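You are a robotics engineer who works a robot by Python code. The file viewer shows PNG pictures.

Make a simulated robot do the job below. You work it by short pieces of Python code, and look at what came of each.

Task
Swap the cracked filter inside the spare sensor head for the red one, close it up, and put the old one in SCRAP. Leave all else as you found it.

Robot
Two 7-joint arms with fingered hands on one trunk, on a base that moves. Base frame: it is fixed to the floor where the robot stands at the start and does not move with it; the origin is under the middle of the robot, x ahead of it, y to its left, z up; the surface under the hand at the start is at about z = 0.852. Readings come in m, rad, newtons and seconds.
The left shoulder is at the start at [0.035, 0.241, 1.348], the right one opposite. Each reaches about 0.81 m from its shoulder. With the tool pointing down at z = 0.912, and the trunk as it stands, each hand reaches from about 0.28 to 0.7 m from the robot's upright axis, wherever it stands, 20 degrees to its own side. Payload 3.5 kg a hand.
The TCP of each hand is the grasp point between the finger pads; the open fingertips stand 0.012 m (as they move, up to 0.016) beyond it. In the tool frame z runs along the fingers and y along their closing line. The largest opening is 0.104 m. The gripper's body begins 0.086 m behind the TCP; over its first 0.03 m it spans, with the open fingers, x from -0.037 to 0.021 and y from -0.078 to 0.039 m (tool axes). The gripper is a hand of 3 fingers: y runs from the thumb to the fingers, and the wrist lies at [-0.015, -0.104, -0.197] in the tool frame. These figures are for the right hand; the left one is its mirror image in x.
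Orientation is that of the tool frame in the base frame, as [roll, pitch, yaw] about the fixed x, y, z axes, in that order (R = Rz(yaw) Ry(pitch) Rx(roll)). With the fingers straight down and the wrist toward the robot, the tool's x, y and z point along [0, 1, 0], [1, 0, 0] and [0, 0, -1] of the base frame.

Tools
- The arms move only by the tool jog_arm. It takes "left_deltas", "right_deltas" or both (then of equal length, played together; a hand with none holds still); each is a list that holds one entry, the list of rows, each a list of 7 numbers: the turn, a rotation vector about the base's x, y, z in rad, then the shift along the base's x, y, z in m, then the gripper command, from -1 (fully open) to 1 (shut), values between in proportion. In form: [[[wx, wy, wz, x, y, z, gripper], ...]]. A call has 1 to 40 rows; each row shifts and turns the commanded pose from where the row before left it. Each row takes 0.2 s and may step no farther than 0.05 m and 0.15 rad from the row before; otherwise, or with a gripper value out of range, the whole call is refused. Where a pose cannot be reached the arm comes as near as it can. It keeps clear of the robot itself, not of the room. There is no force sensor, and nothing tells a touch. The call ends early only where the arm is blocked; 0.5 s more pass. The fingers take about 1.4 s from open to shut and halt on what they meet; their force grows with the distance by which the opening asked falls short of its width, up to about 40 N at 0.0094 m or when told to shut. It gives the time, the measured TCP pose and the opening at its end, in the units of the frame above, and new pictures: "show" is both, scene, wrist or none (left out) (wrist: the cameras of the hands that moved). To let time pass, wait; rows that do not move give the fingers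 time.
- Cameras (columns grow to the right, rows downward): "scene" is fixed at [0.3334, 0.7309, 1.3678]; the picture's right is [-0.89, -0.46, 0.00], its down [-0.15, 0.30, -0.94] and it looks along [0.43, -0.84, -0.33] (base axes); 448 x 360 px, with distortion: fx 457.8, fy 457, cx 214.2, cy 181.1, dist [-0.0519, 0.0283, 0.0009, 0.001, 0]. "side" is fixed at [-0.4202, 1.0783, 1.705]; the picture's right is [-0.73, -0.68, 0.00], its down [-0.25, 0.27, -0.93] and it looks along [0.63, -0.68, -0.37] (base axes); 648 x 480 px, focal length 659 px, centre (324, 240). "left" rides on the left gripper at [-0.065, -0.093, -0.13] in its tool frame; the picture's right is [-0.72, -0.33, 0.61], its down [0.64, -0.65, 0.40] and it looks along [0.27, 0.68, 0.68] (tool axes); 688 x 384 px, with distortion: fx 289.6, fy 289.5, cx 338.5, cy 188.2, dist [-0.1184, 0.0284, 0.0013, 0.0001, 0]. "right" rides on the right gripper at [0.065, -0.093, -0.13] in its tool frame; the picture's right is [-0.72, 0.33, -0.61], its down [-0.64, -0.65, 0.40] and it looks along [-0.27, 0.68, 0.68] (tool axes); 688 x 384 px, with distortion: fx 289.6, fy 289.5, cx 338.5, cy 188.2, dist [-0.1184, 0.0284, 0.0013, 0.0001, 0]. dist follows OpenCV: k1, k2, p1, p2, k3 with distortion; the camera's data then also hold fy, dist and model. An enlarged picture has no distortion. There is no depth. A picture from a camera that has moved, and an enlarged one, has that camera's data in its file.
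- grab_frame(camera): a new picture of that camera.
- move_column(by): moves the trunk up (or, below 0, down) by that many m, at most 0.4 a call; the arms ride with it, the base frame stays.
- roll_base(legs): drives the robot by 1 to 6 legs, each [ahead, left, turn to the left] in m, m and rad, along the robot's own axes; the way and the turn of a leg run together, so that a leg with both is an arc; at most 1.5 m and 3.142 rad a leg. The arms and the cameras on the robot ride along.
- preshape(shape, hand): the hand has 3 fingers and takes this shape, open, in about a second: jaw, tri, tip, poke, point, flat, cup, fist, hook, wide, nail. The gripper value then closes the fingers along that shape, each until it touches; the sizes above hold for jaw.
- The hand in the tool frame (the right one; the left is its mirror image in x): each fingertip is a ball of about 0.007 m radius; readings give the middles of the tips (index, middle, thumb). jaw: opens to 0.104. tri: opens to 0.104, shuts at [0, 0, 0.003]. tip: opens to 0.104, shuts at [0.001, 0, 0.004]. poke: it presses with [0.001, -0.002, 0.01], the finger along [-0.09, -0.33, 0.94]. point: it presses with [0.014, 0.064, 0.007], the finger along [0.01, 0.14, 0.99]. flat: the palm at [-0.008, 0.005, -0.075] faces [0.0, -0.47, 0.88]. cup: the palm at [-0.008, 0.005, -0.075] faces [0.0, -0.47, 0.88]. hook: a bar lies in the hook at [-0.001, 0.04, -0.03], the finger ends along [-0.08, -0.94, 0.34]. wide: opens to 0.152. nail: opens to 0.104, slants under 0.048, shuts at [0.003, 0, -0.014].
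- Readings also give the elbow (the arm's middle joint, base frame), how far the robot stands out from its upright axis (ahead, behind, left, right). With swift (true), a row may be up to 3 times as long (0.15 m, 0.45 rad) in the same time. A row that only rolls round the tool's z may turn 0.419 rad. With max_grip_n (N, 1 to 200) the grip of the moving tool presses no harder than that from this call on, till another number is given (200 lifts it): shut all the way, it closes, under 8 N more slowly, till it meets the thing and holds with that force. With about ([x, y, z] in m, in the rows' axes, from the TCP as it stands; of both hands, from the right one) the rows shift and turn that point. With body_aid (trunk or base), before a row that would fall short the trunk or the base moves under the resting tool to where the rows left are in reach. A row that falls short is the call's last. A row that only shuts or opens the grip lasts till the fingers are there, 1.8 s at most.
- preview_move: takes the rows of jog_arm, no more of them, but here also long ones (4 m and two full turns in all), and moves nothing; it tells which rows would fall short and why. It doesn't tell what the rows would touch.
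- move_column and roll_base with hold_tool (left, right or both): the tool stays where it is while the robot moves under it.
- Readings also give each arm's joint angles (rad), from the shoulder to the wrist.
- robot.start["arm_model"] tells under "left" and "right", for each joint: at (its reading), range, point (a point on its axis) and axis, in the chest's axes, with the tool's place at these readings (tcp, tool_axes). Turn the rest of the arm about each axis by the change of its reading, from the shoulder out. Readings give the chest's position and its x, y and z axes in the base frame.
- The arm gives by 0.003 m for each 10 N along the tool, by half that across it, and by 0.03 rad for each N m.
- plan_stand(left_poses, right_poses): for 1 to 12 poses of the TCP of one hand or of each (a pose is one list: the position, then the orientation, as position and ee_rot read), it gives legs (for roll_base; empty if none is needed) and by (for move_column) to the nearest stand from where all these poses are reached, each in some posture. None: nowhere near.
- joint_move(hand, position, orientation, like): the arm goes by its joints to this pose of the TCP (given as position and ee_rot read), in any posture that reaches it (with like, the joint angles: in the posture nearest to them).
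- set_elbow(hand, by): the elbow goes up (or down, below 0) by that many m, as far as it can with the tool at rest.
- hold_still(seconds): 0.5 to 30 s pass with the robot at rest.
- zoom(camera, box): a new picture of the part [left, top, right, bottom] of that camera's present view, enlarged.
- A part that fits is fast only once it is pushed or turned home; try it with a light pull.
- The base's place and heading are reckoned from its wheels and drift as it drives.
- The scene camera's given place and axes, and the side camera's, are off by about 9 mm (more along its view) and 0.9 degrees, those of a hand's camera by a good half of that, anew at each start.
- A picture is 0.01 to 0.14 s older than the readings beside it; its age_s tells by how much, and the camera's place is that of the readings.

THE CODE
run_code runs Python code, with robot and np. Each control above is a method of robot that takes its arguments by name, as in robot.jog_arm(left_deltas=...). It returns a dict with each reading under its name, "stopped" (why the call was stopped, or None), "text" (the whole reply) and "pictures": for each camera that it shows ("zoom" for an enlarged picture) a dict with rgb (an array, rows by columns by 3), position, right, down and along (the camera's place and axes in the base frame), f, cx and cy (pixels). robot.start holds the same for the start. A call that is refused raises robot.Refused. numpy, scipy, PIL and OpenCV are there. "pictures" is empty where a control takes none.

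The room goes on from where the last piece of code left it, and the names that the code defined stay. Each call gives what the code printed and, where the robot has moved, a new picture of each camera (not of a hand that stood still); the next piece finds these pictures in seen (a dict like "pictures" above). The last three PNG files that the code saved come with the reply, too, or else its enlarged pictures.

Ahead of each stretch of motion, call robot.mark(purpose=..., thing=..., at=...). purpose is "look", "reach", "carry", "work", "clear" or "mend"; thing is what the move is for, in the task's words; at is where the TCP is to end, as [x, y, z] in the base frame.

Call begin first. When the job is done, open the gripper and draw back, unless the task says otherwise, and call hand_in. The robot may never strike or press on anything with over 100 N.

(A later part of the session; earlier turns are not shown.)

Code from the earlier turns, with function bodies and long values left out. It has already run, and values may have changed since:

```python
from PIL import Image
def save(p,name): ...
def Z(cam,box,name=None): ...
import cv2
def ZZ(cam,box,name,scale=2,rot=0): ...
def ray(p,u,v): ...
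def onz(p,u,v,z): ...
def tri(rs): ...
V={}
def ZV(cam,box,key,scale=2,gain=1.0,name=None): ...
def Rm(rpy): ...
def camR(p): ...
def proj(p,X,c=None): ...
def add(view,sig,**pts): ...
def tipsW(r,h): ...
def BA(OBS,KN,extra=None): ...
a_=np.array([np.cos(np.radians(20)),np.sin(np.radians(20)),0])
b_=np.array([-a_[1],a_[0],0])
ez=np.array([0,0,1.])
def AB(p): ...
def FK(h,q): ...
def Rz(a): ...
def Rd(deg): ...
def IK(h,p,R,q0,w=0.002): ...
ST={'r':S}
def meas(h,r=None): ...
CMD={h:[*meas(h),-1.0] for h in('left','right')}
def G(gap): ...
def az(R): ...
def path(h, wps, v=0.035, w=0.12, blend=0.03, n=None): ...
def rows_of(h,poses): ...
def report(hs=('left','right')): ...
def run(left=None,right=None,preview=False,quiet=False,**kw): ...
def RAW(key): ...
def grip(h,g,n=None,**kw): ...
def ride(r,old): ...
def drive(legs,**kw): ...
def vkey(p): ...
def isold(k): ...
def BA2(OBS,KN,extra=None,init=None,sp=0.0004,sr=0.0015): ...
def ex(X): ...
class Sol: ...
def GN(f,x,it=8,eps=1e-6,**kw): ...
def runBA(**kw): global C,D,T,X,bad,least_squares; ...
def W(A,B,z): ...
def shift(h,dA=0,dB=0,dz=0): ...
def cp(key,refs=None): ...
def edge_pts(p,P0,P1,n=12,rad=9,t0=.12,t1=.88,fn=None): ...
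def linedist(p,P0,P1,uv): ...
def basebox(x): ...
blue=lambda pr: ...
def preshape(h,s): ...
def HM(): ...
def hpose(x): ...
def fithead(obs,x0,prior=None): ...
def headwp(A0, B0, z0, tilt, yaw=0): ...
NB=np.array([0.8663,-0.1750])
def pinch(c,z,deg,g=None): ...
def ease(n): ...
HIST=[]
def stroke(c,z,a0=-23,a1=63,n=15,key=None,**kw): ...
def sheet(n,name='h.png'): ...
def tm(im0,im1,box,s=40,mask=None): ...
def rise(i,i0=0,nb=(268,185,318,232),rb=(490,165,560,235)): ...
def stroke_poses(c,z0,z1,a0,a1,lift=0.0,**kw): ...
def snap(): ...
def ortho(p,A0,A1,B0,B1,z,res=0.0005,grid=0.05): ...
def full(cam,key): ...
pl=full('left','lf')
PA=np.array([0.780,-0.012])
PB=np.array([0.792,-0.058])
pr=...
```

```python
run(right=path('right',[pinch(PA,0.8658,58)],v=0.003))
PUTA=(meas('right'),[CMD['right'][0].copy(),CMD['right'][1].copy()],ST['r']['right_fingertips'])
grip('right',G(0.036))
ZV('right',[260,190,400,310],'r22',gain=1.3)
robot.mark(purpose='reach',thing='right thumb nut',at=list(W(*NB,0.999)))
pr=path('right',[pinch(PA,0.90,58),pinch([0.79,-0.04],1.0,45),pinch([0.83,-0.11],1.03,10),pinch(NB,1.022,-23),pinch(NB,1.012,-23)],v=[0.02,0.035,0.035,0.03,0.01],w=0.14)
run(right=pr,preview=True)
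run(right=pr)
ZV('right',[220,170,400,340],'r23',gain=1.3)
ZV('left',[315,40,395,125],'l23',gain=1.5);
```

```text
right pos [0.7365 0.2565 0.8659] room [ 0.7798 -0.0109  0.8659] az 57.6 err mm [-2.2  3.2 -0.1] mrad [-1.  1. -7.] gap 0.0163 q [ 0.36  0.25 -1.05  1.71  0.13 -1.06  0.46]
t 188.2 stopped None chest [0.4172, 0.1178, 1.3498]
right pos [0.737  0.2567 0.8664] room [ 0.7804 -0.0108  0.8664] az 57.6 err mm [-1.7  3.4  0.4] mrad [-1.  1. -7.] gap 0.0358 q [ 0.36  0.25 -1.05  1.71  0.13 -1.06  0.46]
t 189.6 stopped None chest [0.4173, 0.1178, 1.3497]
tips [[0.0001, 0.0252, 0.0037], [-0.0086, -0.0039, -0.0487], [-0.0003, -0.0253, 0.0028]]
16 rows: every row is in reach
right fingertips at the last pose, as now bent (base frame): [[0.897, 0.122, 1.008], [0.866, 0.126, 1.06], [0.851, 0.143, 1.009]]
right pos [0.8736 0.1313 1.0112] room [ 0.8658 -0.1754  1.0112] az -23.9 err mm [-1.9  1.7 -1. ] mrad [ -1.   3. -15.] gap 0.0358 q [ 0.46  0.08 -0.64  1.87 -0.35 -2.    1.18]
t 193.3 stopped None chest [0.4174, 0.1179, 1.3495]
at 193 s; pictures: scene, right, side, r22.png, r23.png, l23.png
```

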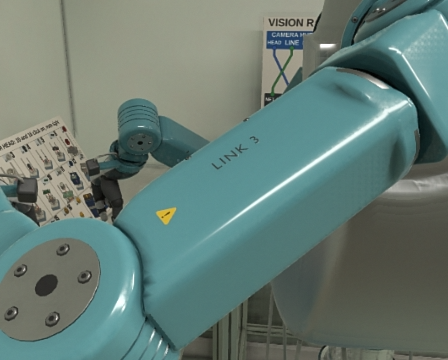

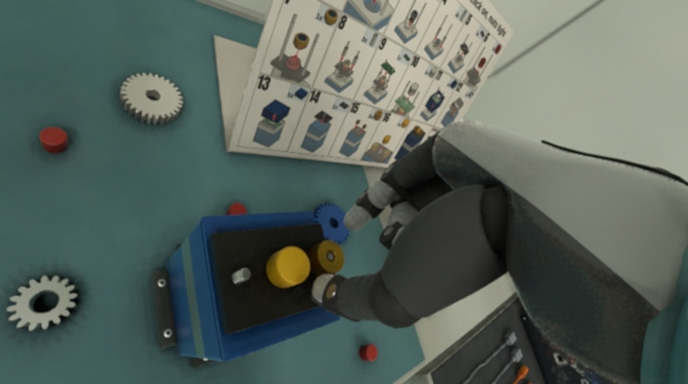

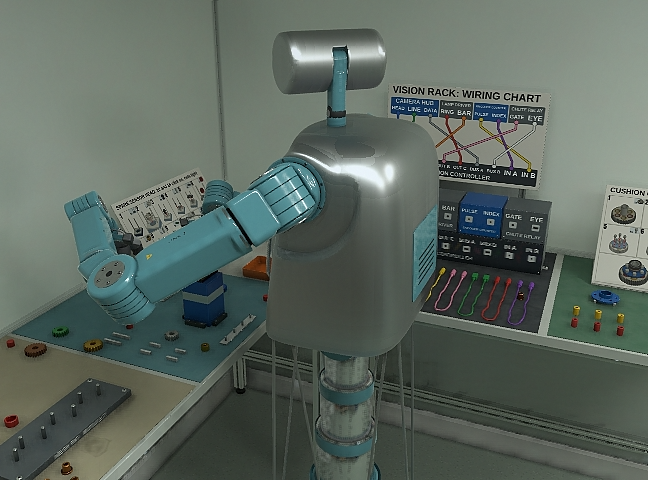

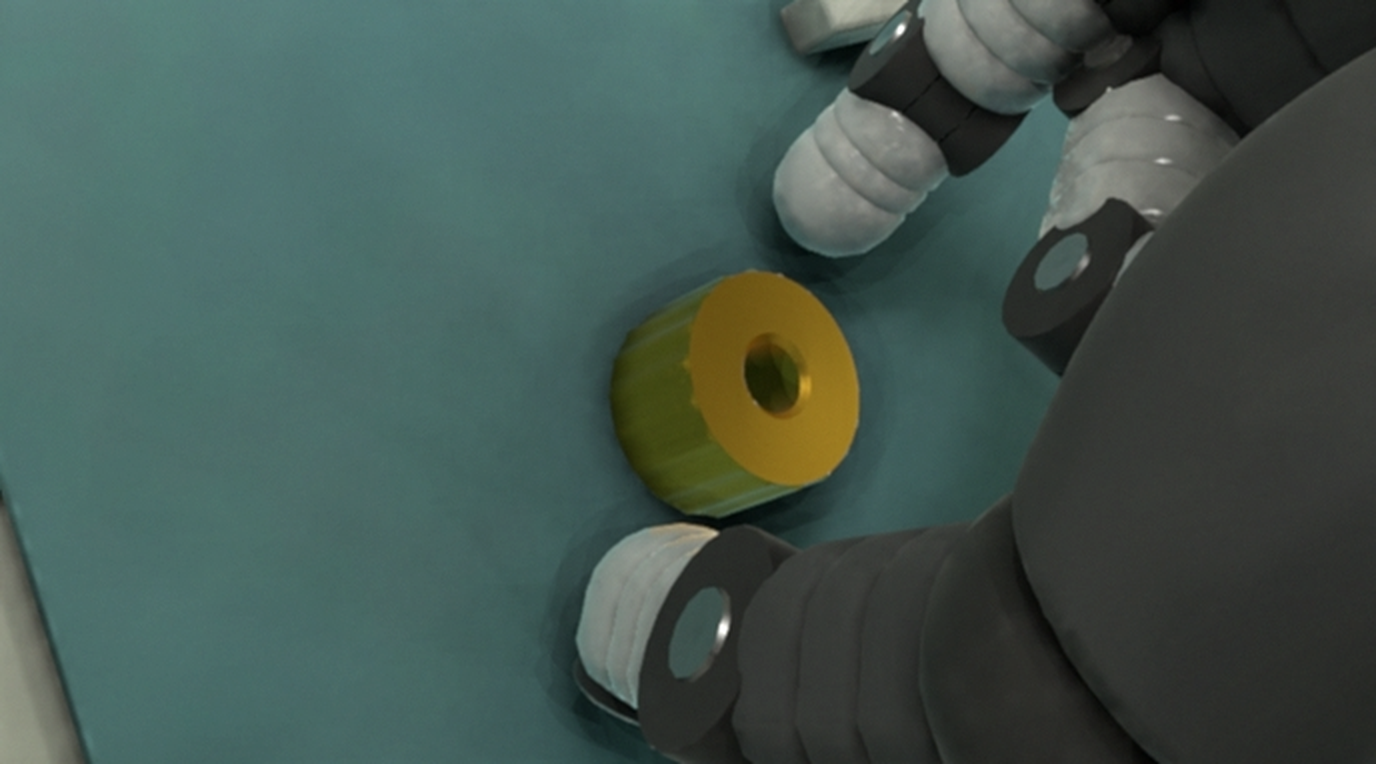

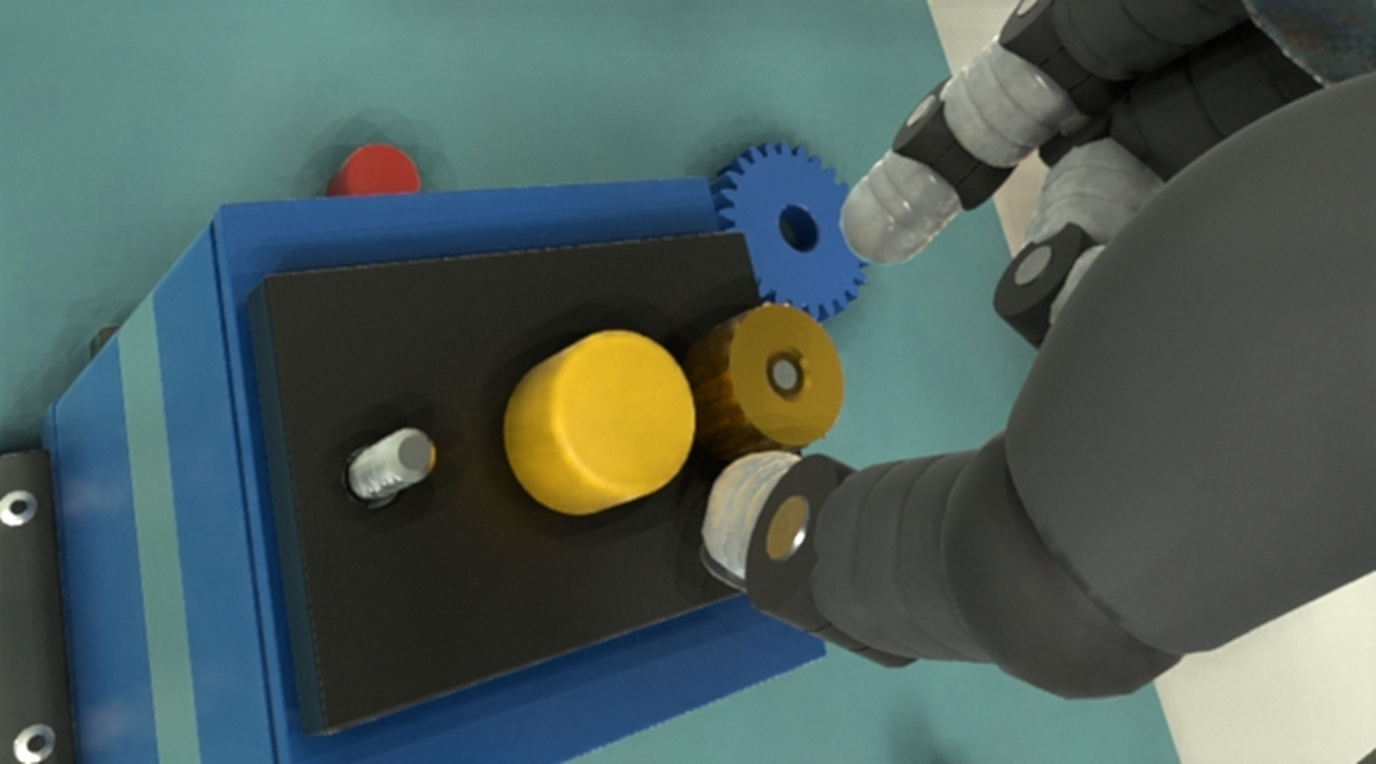

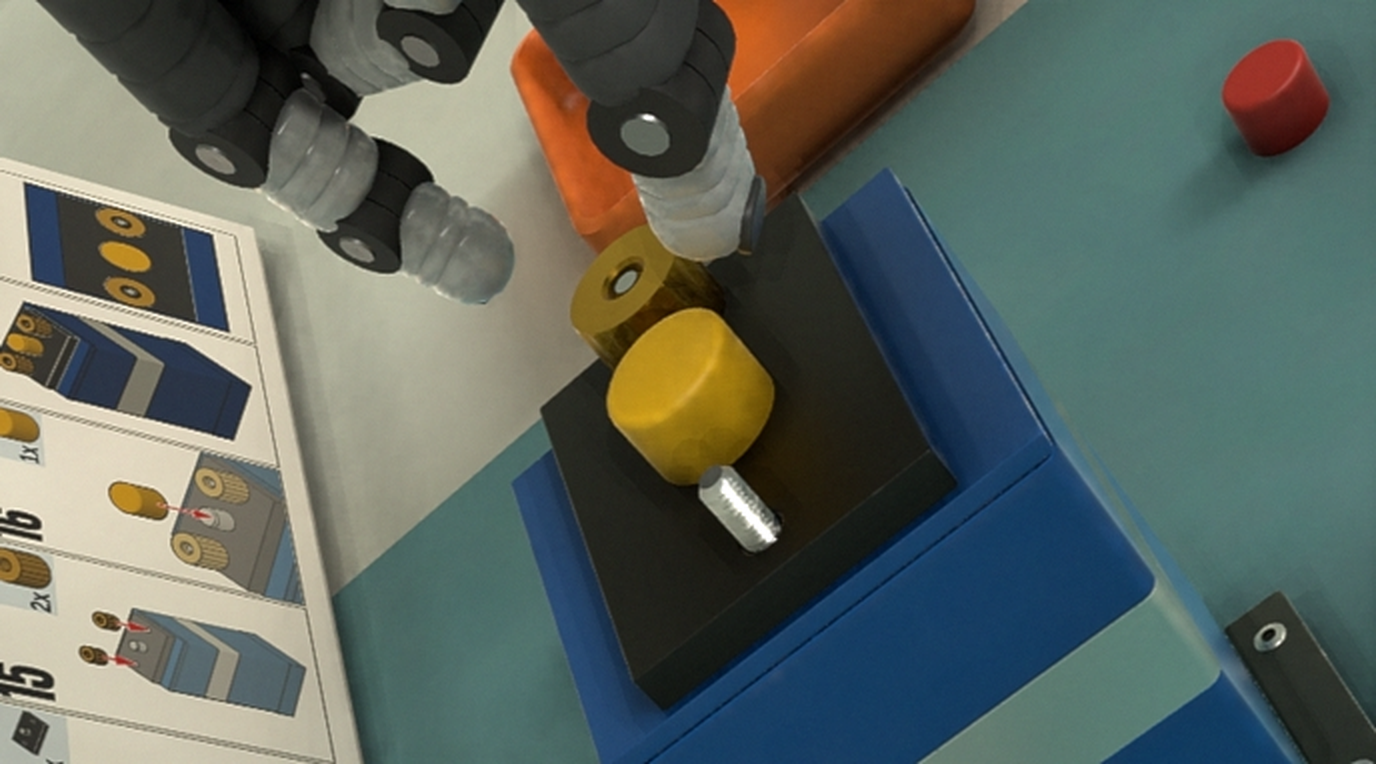

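```python
pR=cp('r23',dict(nL1=(18,507),nL2=(34,743),bg=(798,228))); pL=cp('l23',dict(nF1=(1270,635),rc1=(1261,78)))
print(AB(onz(pR,788,374,0.9993)),AB(onz(pL,623,279,0.9993)),'rodA',AB(onz(pR,412,451,0.9985)),AB(onz(pL,712,477,0.9985)))
def fixR(h):
    # fold a steady yaw offset of the reading into the stored command
    e=np.radians(az(meas(h)[1])-az(CMD[h][1])); CMD[h][1]=Rz(e)@CMD[h][1]
fixR('right')
run(right=path('right',[pinch(NB,0.9990,-23,G(0.034))],v=0.006))
ZV('right',[260,190,400,310],'r24',gain=1.3)
```

```text
r23 refit [ 0.0002  0.      0.0005 -0.     -0.0002  0.0001] 0.6
l23 refit [ 0.0007 -0.0006  0.0003 -0.0002  0.0001 -0.0001] 1.2
[ 0.8669 -0.1745  0.9993] [ 0.8669 -0.1745  0.9993] rodA [ 0.8669 -0.1194  0.9985] [ 0.8664 -0.1196  0.9985]
right pos [0.8726 0.1322 0.9993] room [ 0.8652 -0.1742  0.9993] az -22.9 err mm [-2.9  2.6  0.1] mrad [-2.  4.  2.] gap 0.0348 q [ 0.44  0.09 -0.64  1.86 -0.35 -1.96  1.19]
t 194.3 stopped None chest [0.4174, 0.1178, 1.3495]
at 194 s; pictures: scene, right, side, r24.png
```

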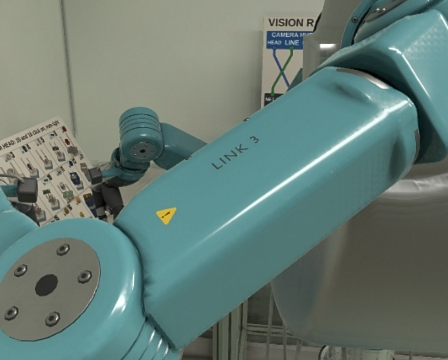

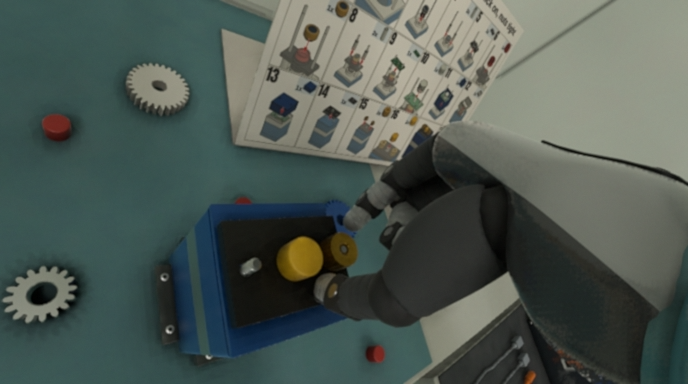

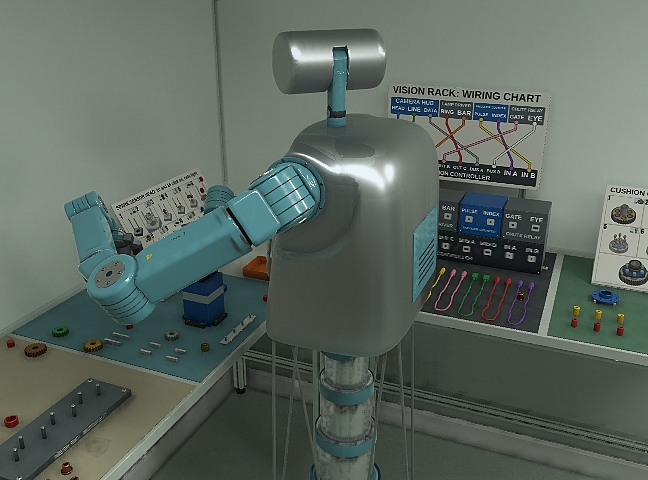

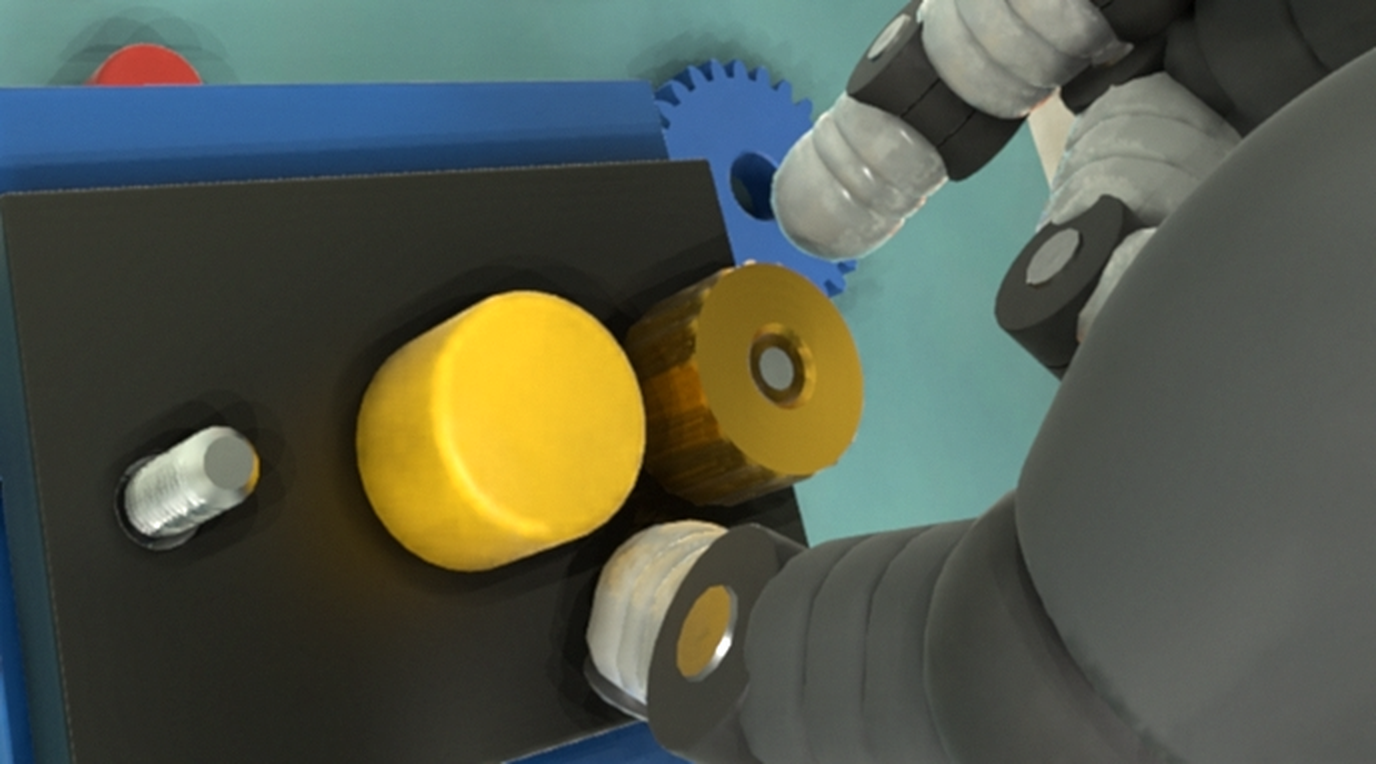

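```python
NA=np.array([0.8667,-0.1195]); NB=np.array([0.8669,-0.1745])
robot.mark(purpose='work',thing='right thumb nut',at=list(W(*NB,1.003)))
LBOX=[318,45,378,95]
def snap(): 
    a=ZV('right',[305,220,375,280],'tmpR',1,1.4,name='/tmp/x.png'); b=ZV('left',LBOX,'tmpL',1,1.6,name='/tmp/x.png'); HIST.append((a,b))
def stroke(c,z,a0=-23,a1=63,n=15,poses=None,**kw):
    r=run(right=poses or stroke_poses(c,z,z,a0,a1,**kw),quiet=True,max_grip_n=n)
    p,R=meas('right'); print('t',r['clock'],AB(p),'az %.1f'%az(R),'gap',r['right_finger_gap'],r['right_fingertips'][0],r['right_fingertips'][2])
    snap(); return r
HIST=[]
q,R,_=pinch(NB,0.9992,-23); p,R_,g=CMD['right']
stroke(NB,0,poses=[(q,R_,g),(q,R_,1.0)]+[(q,Rd(-23+86*t),1.0) for t in ease(9)]); NSB=1
for i in range(3): stroke(NB,0.9995+0.00024*NSB); NSB+=1
sheet(4)
```

```text
t 197.5 [ 0.8665 -0.1741  0.9994] az 63.3 gap 0.0175 [0.0009, 0.0143, 0.0036] [0.001, -0.0167, 0.0028]
t 203.2 [ 0.8664 -0.1729  0.9993] az 63.4 gap 0.0139 [0.0002, 0.0133, 0.004] [0.001, -0.0167, 0.0028]
t 209.2 [ 0.8656 -0.1742  0.9995] az 63.0 gap 0.014 [0.0003, 0.0139, 0.0035] [0.0009, -0.0168, 0.003]
t 215.2 [ 0.8673 -0.1732  1.0007] az 62.8 gap 0.0134 [0.0003, 0.0138, 0.0041] [0.0004, -0.0169, 0.0032]
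at 215 s; pictures: scene, right, side, x.png, h.png
```

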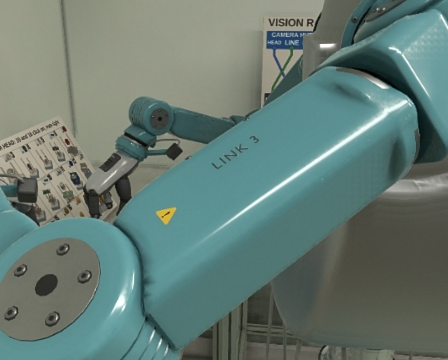

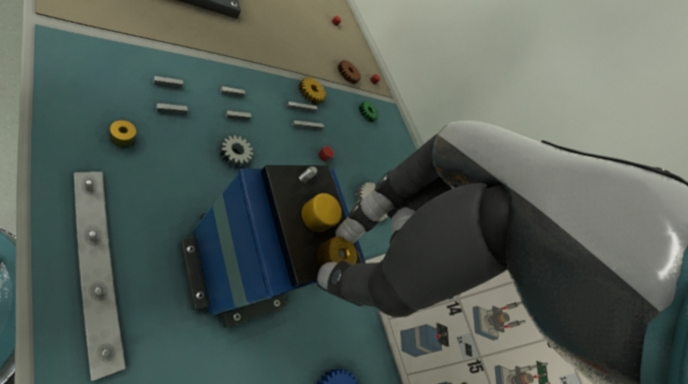

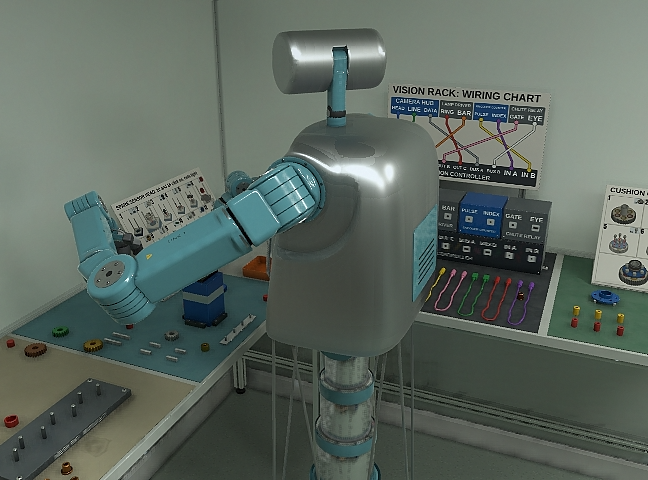

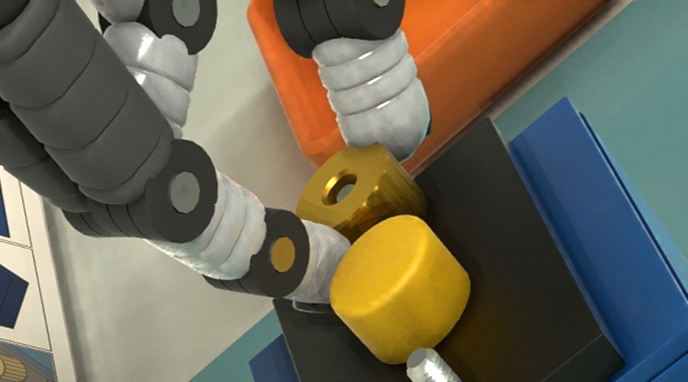

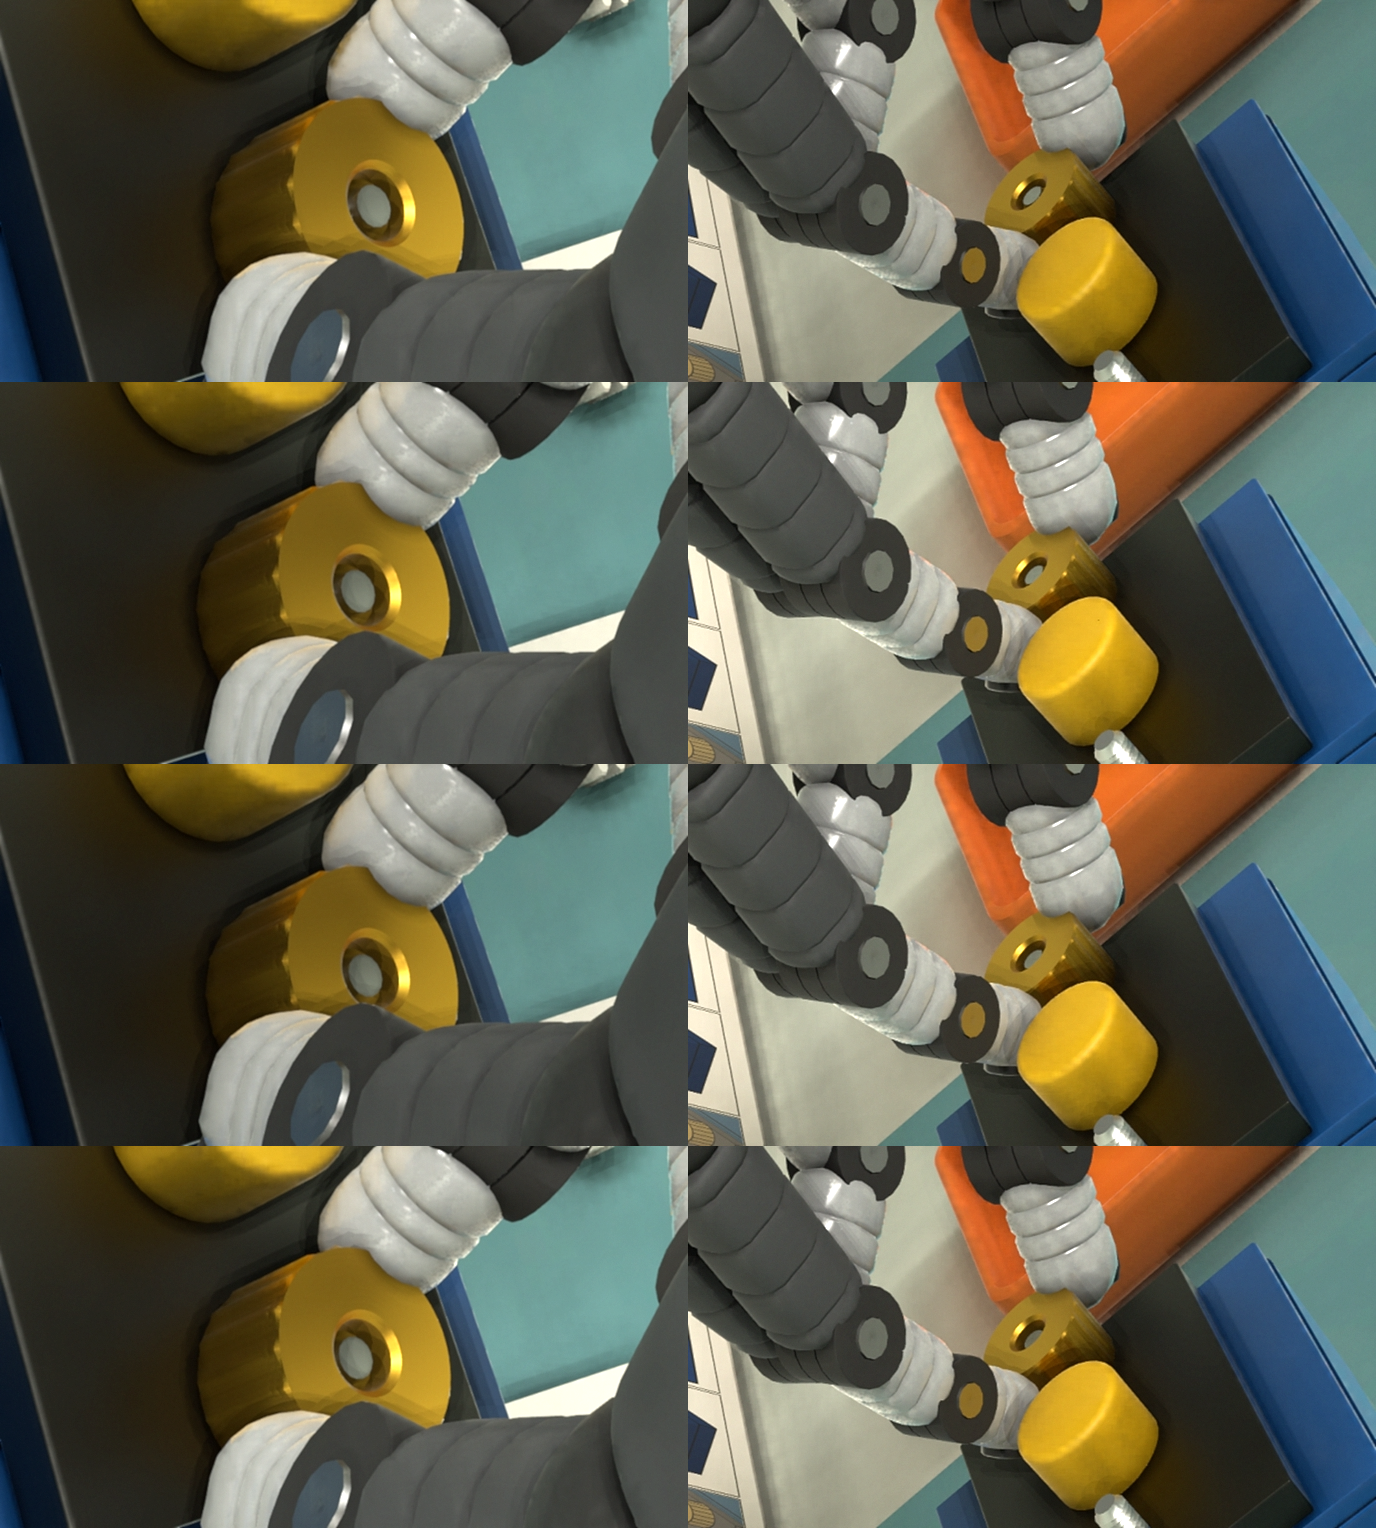

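```python
def riseB(i,i0=0):
    p=HIST[i0][1]; a=p['rgb']; b=HIST[i][1]['rgb']
    d1,m1=tm(a,b,(296,165,335,220)); d2,m2=tm(a,b,(395,235,480,345))
    q=W(*NB,0.999); dz=proj(p,q+[0,0,.001])-proj(p,q)
    return round(float((d1-d2)@dz/(dz@dz)),2),(d1).round(1),d2.round(1),round(m1,2),round(m2,2)
for i in range(4): print(riseB(i))
while NSB<19:
    stroke(NB,0.9995+0.00024*NSB); NSB+=1; rr=riseB(-1); print(NSB,rr)
    if np.abs(rr[2]).max()>10 or rr[4]<0.9 or (NSB>=17 and rr[0]-riseB(-2)[0]>0.55): break
sheet(3)
```

```text
(0.0, array([-0., -0.], dtype=float32), array([0., 0.], dtype=float32), 1.0, 1.0)
(0.13, array([ 1.3, -3.8], dtype=float32), array([ 1.2, -2.9], dtype=float32), 0.94, 1.0)
(0.48, array([ 0.1, -2.7], dtype=float32), array([0.6, 0. ], dtype=float32), 0.97, 1.0)
(0.65, array([-0.9, -4.9], dtype=float32), array([ 1.2, -2.4], dtype=float32), 0.98, 1.0)
t 221.2 [ 0.8669 -0.1733  1.0005] az 62.9 gap 0.0164 [0.0012, 0.0138, 0.0043] [0.0009, -0.0159, 0.0024]
5 (0.78, array([-7.9, -0.8], dtype=float32), array([-3.8,  0.8], dtype=float32), 0.98, 1.0)
t 227.2 [ 0.8659 -0.174   1.0006] az 63.2 gap 0.0147 [0.002, 0.0136, 0.0038] [0.0008, -0.0147, 0.0024]
6 (1.09, array([-7. , -2.8], dtype=float32), array([-2.8,  0.7], dtype=float32), 0.94, 1.0)
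t 233.2 [ 0.8662 -0.1735  1.0005] az 63.0 gap 0.0154 [0.0013, 0.0142, 0.0045] [0.0008, -0.0165, 0.0032]
7 (1.3, array([-10.1,  -1.4], dtype=float32), array([-4. ,  1.8], dtype=float32), 0.96, 1.0)
t 239.1 [ 0.866  -0.1738  1.001 ] az 62.8 gap 0.014 [0.0017, 0.0145, 0.0039] [-0.001, -0.0161, 0.0031]
8 (1.65, array([-7. , -5.8], dtype=float32), array([-1.1, -0.1], dtype=float32), 0.95, 1.0)
t 245.2 [ 0.8663 -0.1739  1.0008] az 63.2 gap 0.0128 [0.002, 0.0133, 0.0056] [0.0016, -0.0165, 0.0038]
9 (1.85, array([-5.4, -8.3], dtype=float32), array([ 0.3, -1.1], dtype=float32), 0.92, 1.0)
t 251.2 [ 0.866  -0.1752  1.0016] az 62.9 gap 0.0173 [0.0014, 0.0145, 0.0034] [0.0014, -0.0148, 0.0023]
10 (2.0, array([-10.1,  -7. ], dtype=float32), array([-2.8, -0.2], dtype=float32), 0.98, 1.0)
t 257.1 [ 0.8659 -0.1754  1.0017] az 62.8 gap 0.0172 [0.0004, 0.0156, 0.0039] [0.0014, -0.0148, 0.0023]
11 (2.28, array([-13.2,  -5.3], dtype=float32), array([-4.1,  1.7], dtype=float32), 0.97, 1.0)
t 263.0 [ 0.8674 -0.1742  1.0021] az 62.7 gap 0.0164 [0.0004, 0.0156, 0.0039] [-0.0004, -0.0152, 0.0032]
12 (2.54, array([-14.1,  -6.3], dtype=float32), array([-3.2,  0.9], dtype=float32), 0.95, 1.0)
t 268.9 [ 0.8673 -0.1732  1.0021] az 63.0 gap 0.015 [0.0004, 0.0156, 0.0039] [0.0008, -0.0165, 0.0032]
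13 (2.61, array([-13.8,  -8.5], dtype=float32), array([-3.7, -0.1], dtype=float32), 0.96, 1.0)
t 274.6 [ 0.8672 -0.1737  1.0024] az 62.6 gap 0.0144 [0.0004, 0.0156, 0.0039] [0.0008, -0.0165, 0.0032]
14 (2.88, array([-15.1,  -8.3], dtype=float32), array([-3.7,  0.8], dtype=float32), 0.97, 1.0)
t 280.3 [ 0.8674 -0.173   1.0023] az 62.5 gap 0.0136 [-0.0004, 0.0137, 0.004] [0.0014, -0.0165, 0.0028]
15 (3.13, array([-14. , -11.9], dtype=float32), array([-2.7, -1.1], dtype=float32), 0.98, 1.0)
t 286.5 [ 0.8674 -0.1736  1.0024] az 62.9 gap 0.0138 [0.0016, 0.0141, 0.0038] [0.0009, -0.0155, 0.0025]
16 (3.38, array([-14.8, -12. ], dtype=float32), array([-2.4, -0.5], dtype=float32), 0.97, 1.0)
t 292.6 [ 0.8668 -0.1728  1.0033] az 62.6 gap 0.0131 [0.0006, 0.0134, 0.005] [0.0005, -0.017, 0.0029]
17 (3.57, array([-13.6, -14.6], dtype=float32), array([-1., -2.], dtype=float32), 0.95, 1.0)
t 298.5 [ 0.8665 -0.1733  1.0027] az 62.6 gap 0.017 [-0.0005, 0.0155, 0.0047] [0.0015, -0.0143, 0.0028]
18 (4.38, array([-22.1, -13.1], dtype=float32), array([-4.1,  0. ], dtype=float32), 0.96, 1.0)
at 298 s; pictures: scene, right, side, x.png, h.png
```

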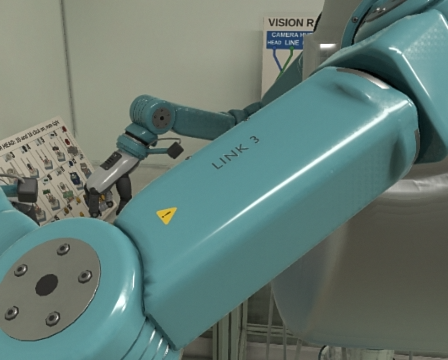

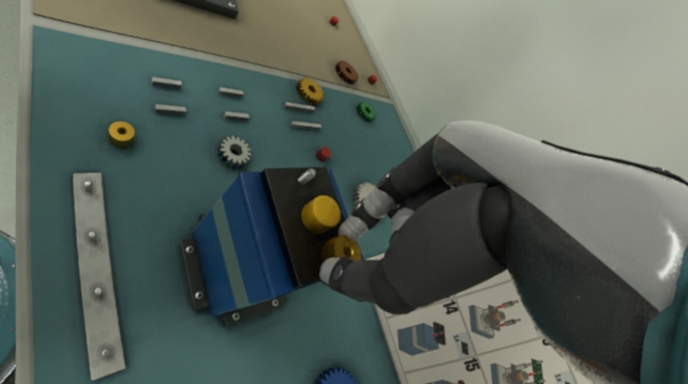

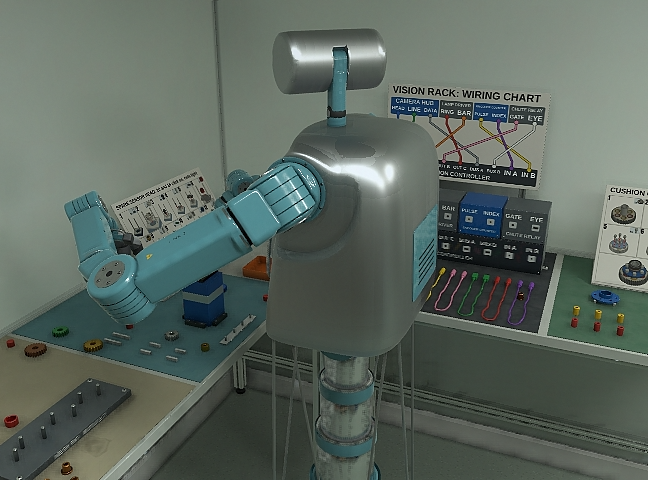

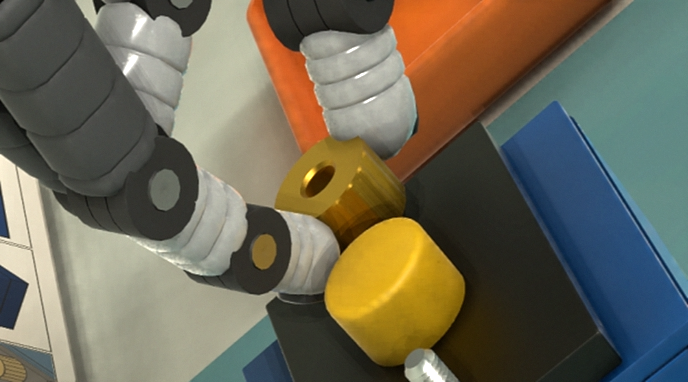

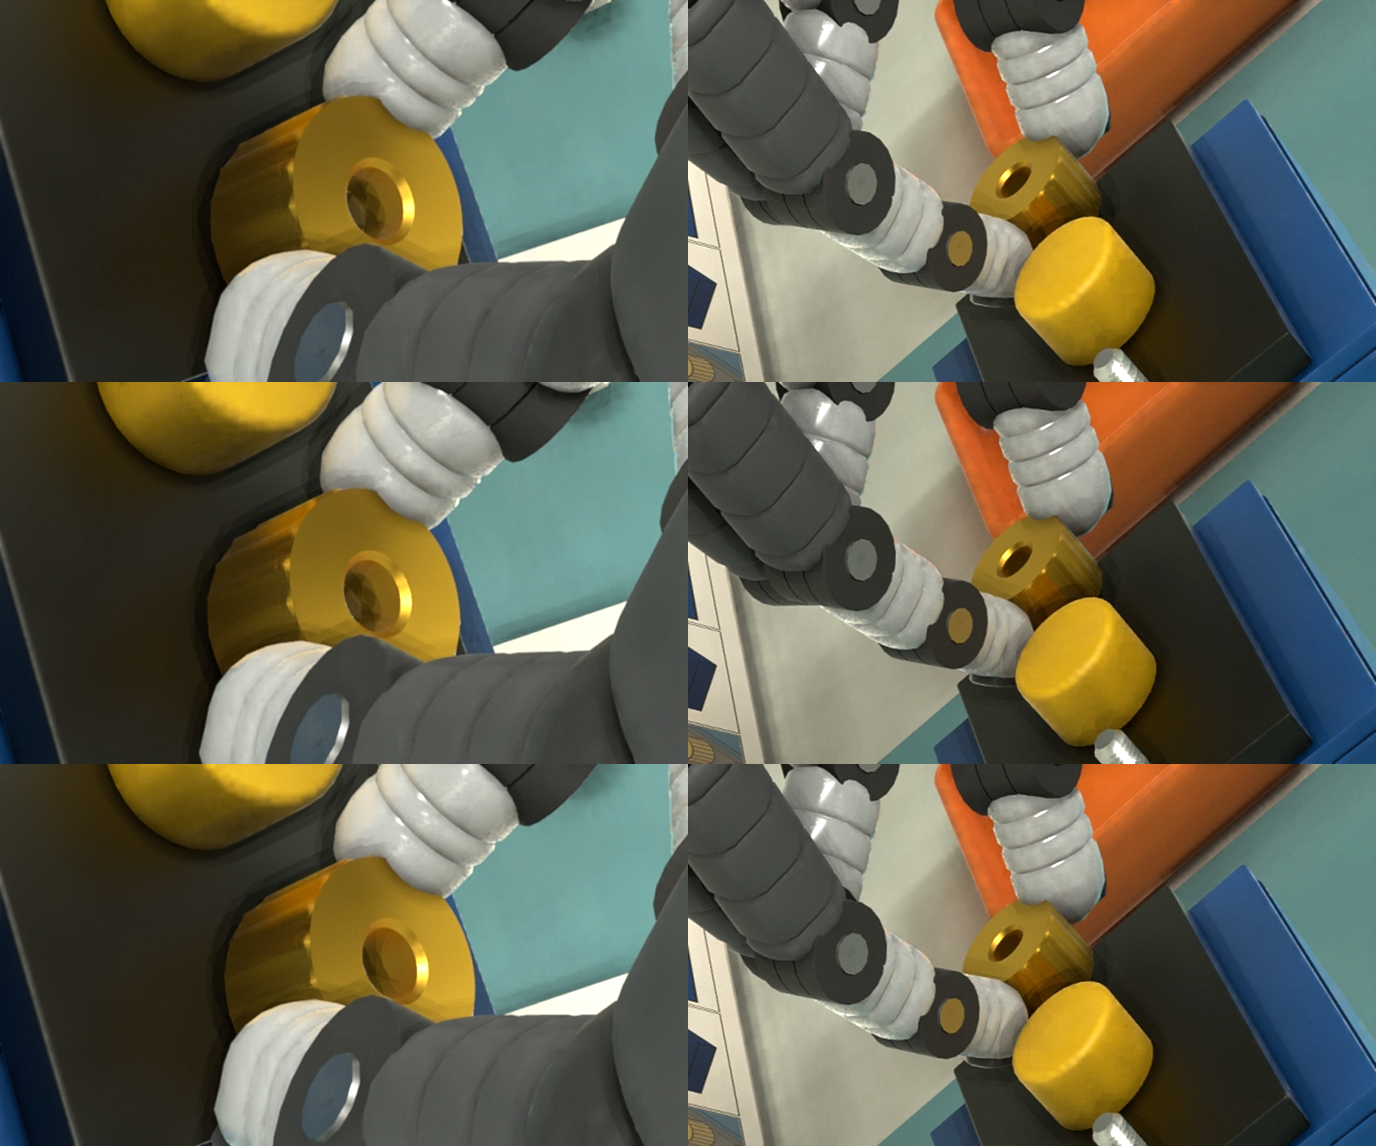

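```python
robot.mark(purpose='carry',thing='right thumb nut',at=list(W(*PB,0.866)))
run(right=path('right',[(shift('right',0,0,0.005),None,None)],v=0.0025))
snap(); rr=riseB(-1); print(rr); sheet(1)
if rr[0]>6.0 and np.abs(rr[2]).max()<7:
    pr=path('right',[(shift('right',0,0,0.018),None,None),pinch([0.795,-0.09],1.02,60),pinch([0.788,-0.062],0.96,58),pinch(PB,0.874,58)],v=[0.008,0.035,0.03,0.022])
    run(right=pr)
    ZV('right',[260,190,400,310],'r25',gain=1.3)
    ZV('left',[390,110,520,230],'l25',gain=1.4);
```

```text
right pos [0.8744 0.1335 1.0082] room [ 0.8673 -0.1736  1.0082] az 62.4 err mm [-1.5  3.2 -0.6] mrad [  2.  -9. -11.] gap 0.017 q [ 0.57  0.65 -0.7   1.94  0.8  -1.22  0.08]
t 299.5 stopped None chest [0.4182, 0.1174, 1.3491]
(9.6, array([-40. , -32.3]), array([-3.9, -0.5], dtype=float32), 0.88, 1.0)
right pos [0.7656 0.218  0.8746] room [ 0.794  -0.057   0.8746] az 57.7 err mm [-0.1  3.8  0.4] mrad [-1. -3. -6.] gap 0.0168 q [ 0.35  0.37 -0.98  1.78  0.22 -1.04  0.39]
t 302.7 stopped None chest [0.4181, 0.1175, 1.3491]
at 303 s; pictures: scene, right, side, h.png, r25.png, l25.png
```

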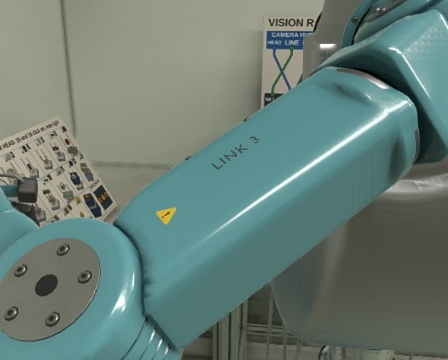

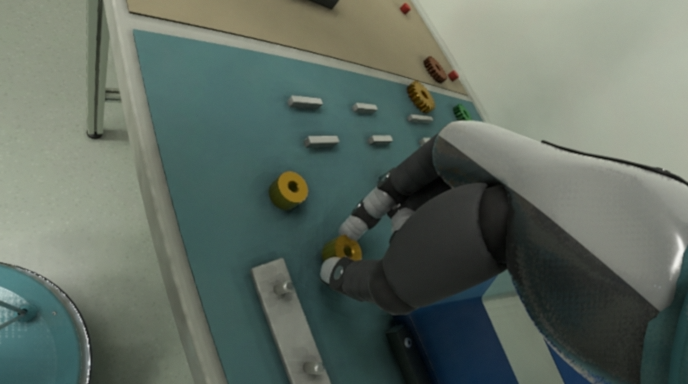

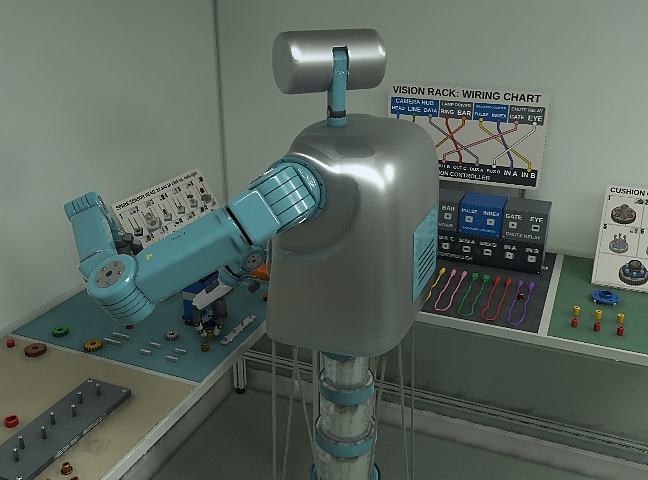

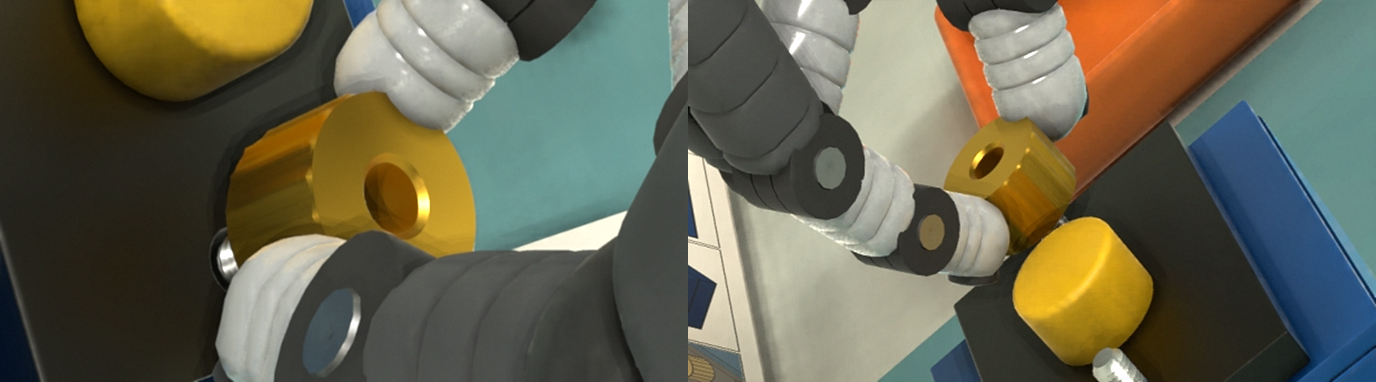

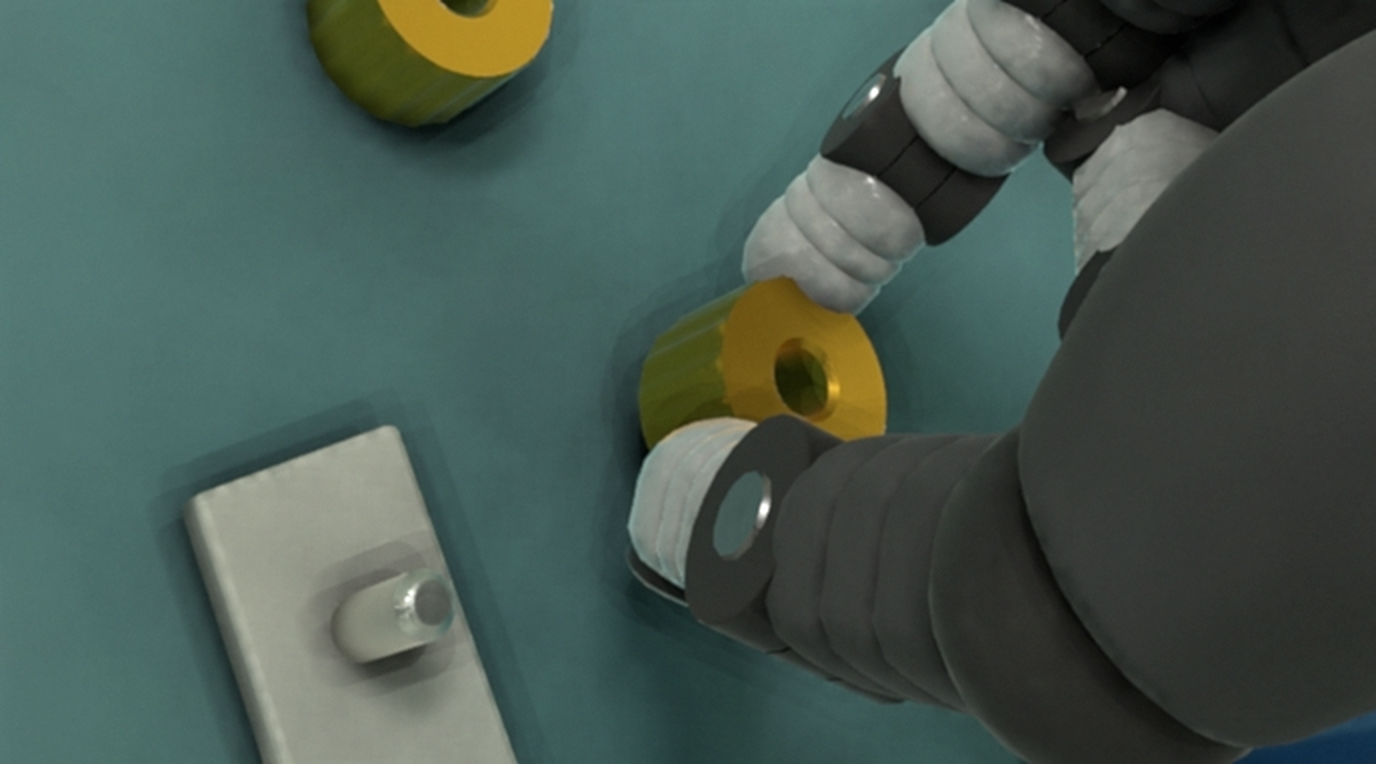

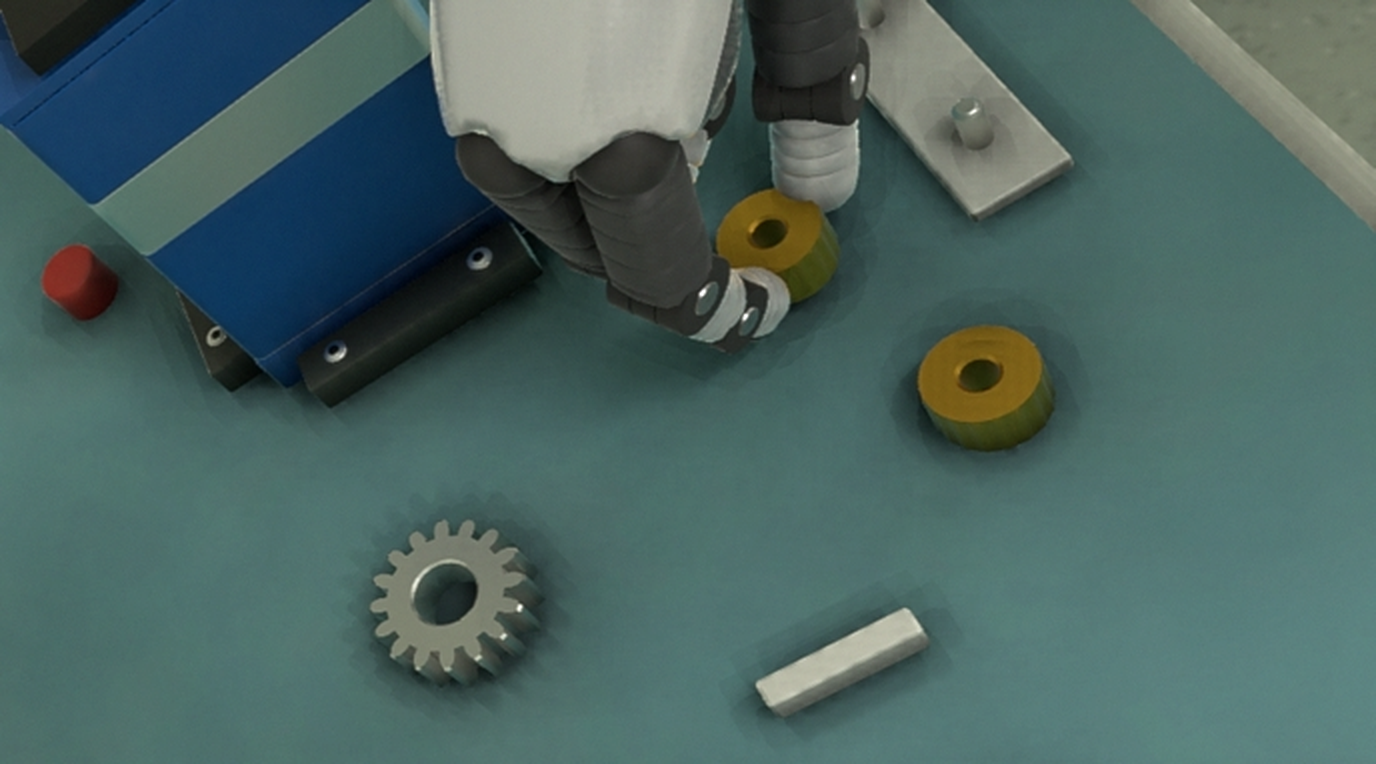

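```python
run(right=path('right',[pinch(PB,0.8652,58)],v=0.004))
grip('right',G(0.036))
PUTB=(meas('right'),[CMD['right'][0].copy(),CMD['right'][1].copy()])
ZV('right',[260,190,400,310],'r26',gain=1.3,name='/tmp/r26.png')
HC=(NA+NB)/2
robot.mark(purpose='reach',thing='cover of the sensor head, with its top plate',at=list(W(*HC,0.968)))
fixR('right')
pr=path('right',[pinch(PB,0.90,58),pinch([0.785,-0.06],1.0,50,-0.2),pinch([0.82,-0.11],1.035,32,-0.7),pinch(HC,1.032,20,-1)],v=[0.02,0.035,0.035,0.03],w=0.14)
run(right=pr)
preshape('right','jaw')
ZV('right',[180,160,400,360],'r27',gain=1.3)
ZV('left',[310,30,460,175],'l27',gain=1.5);
```

```text
right pos [0.7645 0.2167 0.8646] room [ 0.7925 -0.0578  0.8646] az 57.7 err mm [-1.2  2.5 -0.8] mrad [-0. -3. -6.] gap 0.0168 q [ 0.34  0.36 -0.98  1.76  0.22 -1.01  0.39]
t 303.8 stopped None chest [0.418, 0.1173, 1.3491]
right pos [0.7633 0.2172 0.8657] room [ 0.7916 -0.057   0.8657] az 57.7 err mm [-2.4  3.   0.3] mrad [-1. -3. -6.] gap 0.0387 q [ 0.34  0.36 -0.98  1.75  0.22 -1.01  0.39]
t 305.3 stopped None chest [0.4182, 0.1175, 1.3491]
tips [[0.0002, 0.0272, 0.0044], [-0.0087, -0.0032, -0.0482], [0.0004, -0.0269, 0.003]]
right pos [0.8653 0.1587 1.0309] room [ 0.8674 -0.1468  1.0309] az 20.1 err mm [-1.1  2.6 -1.3] mrad [2. 1. 1.] gap 0.0927 q [ 0.52  0.33 -0.7   2.05  0.14 -1.7   0.77]
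t 308.0 stopped None chest [0.4179, 0.1181, 1.3477]
[[0.0059, 0.0584, 0.0021], [-0.0109, 0.053, 0.0039], [0.0, -0.0594, 0.002]] 0.0984
at 309 s; pictures: scene, right, side, r26.png, r27.png, l27.png
```

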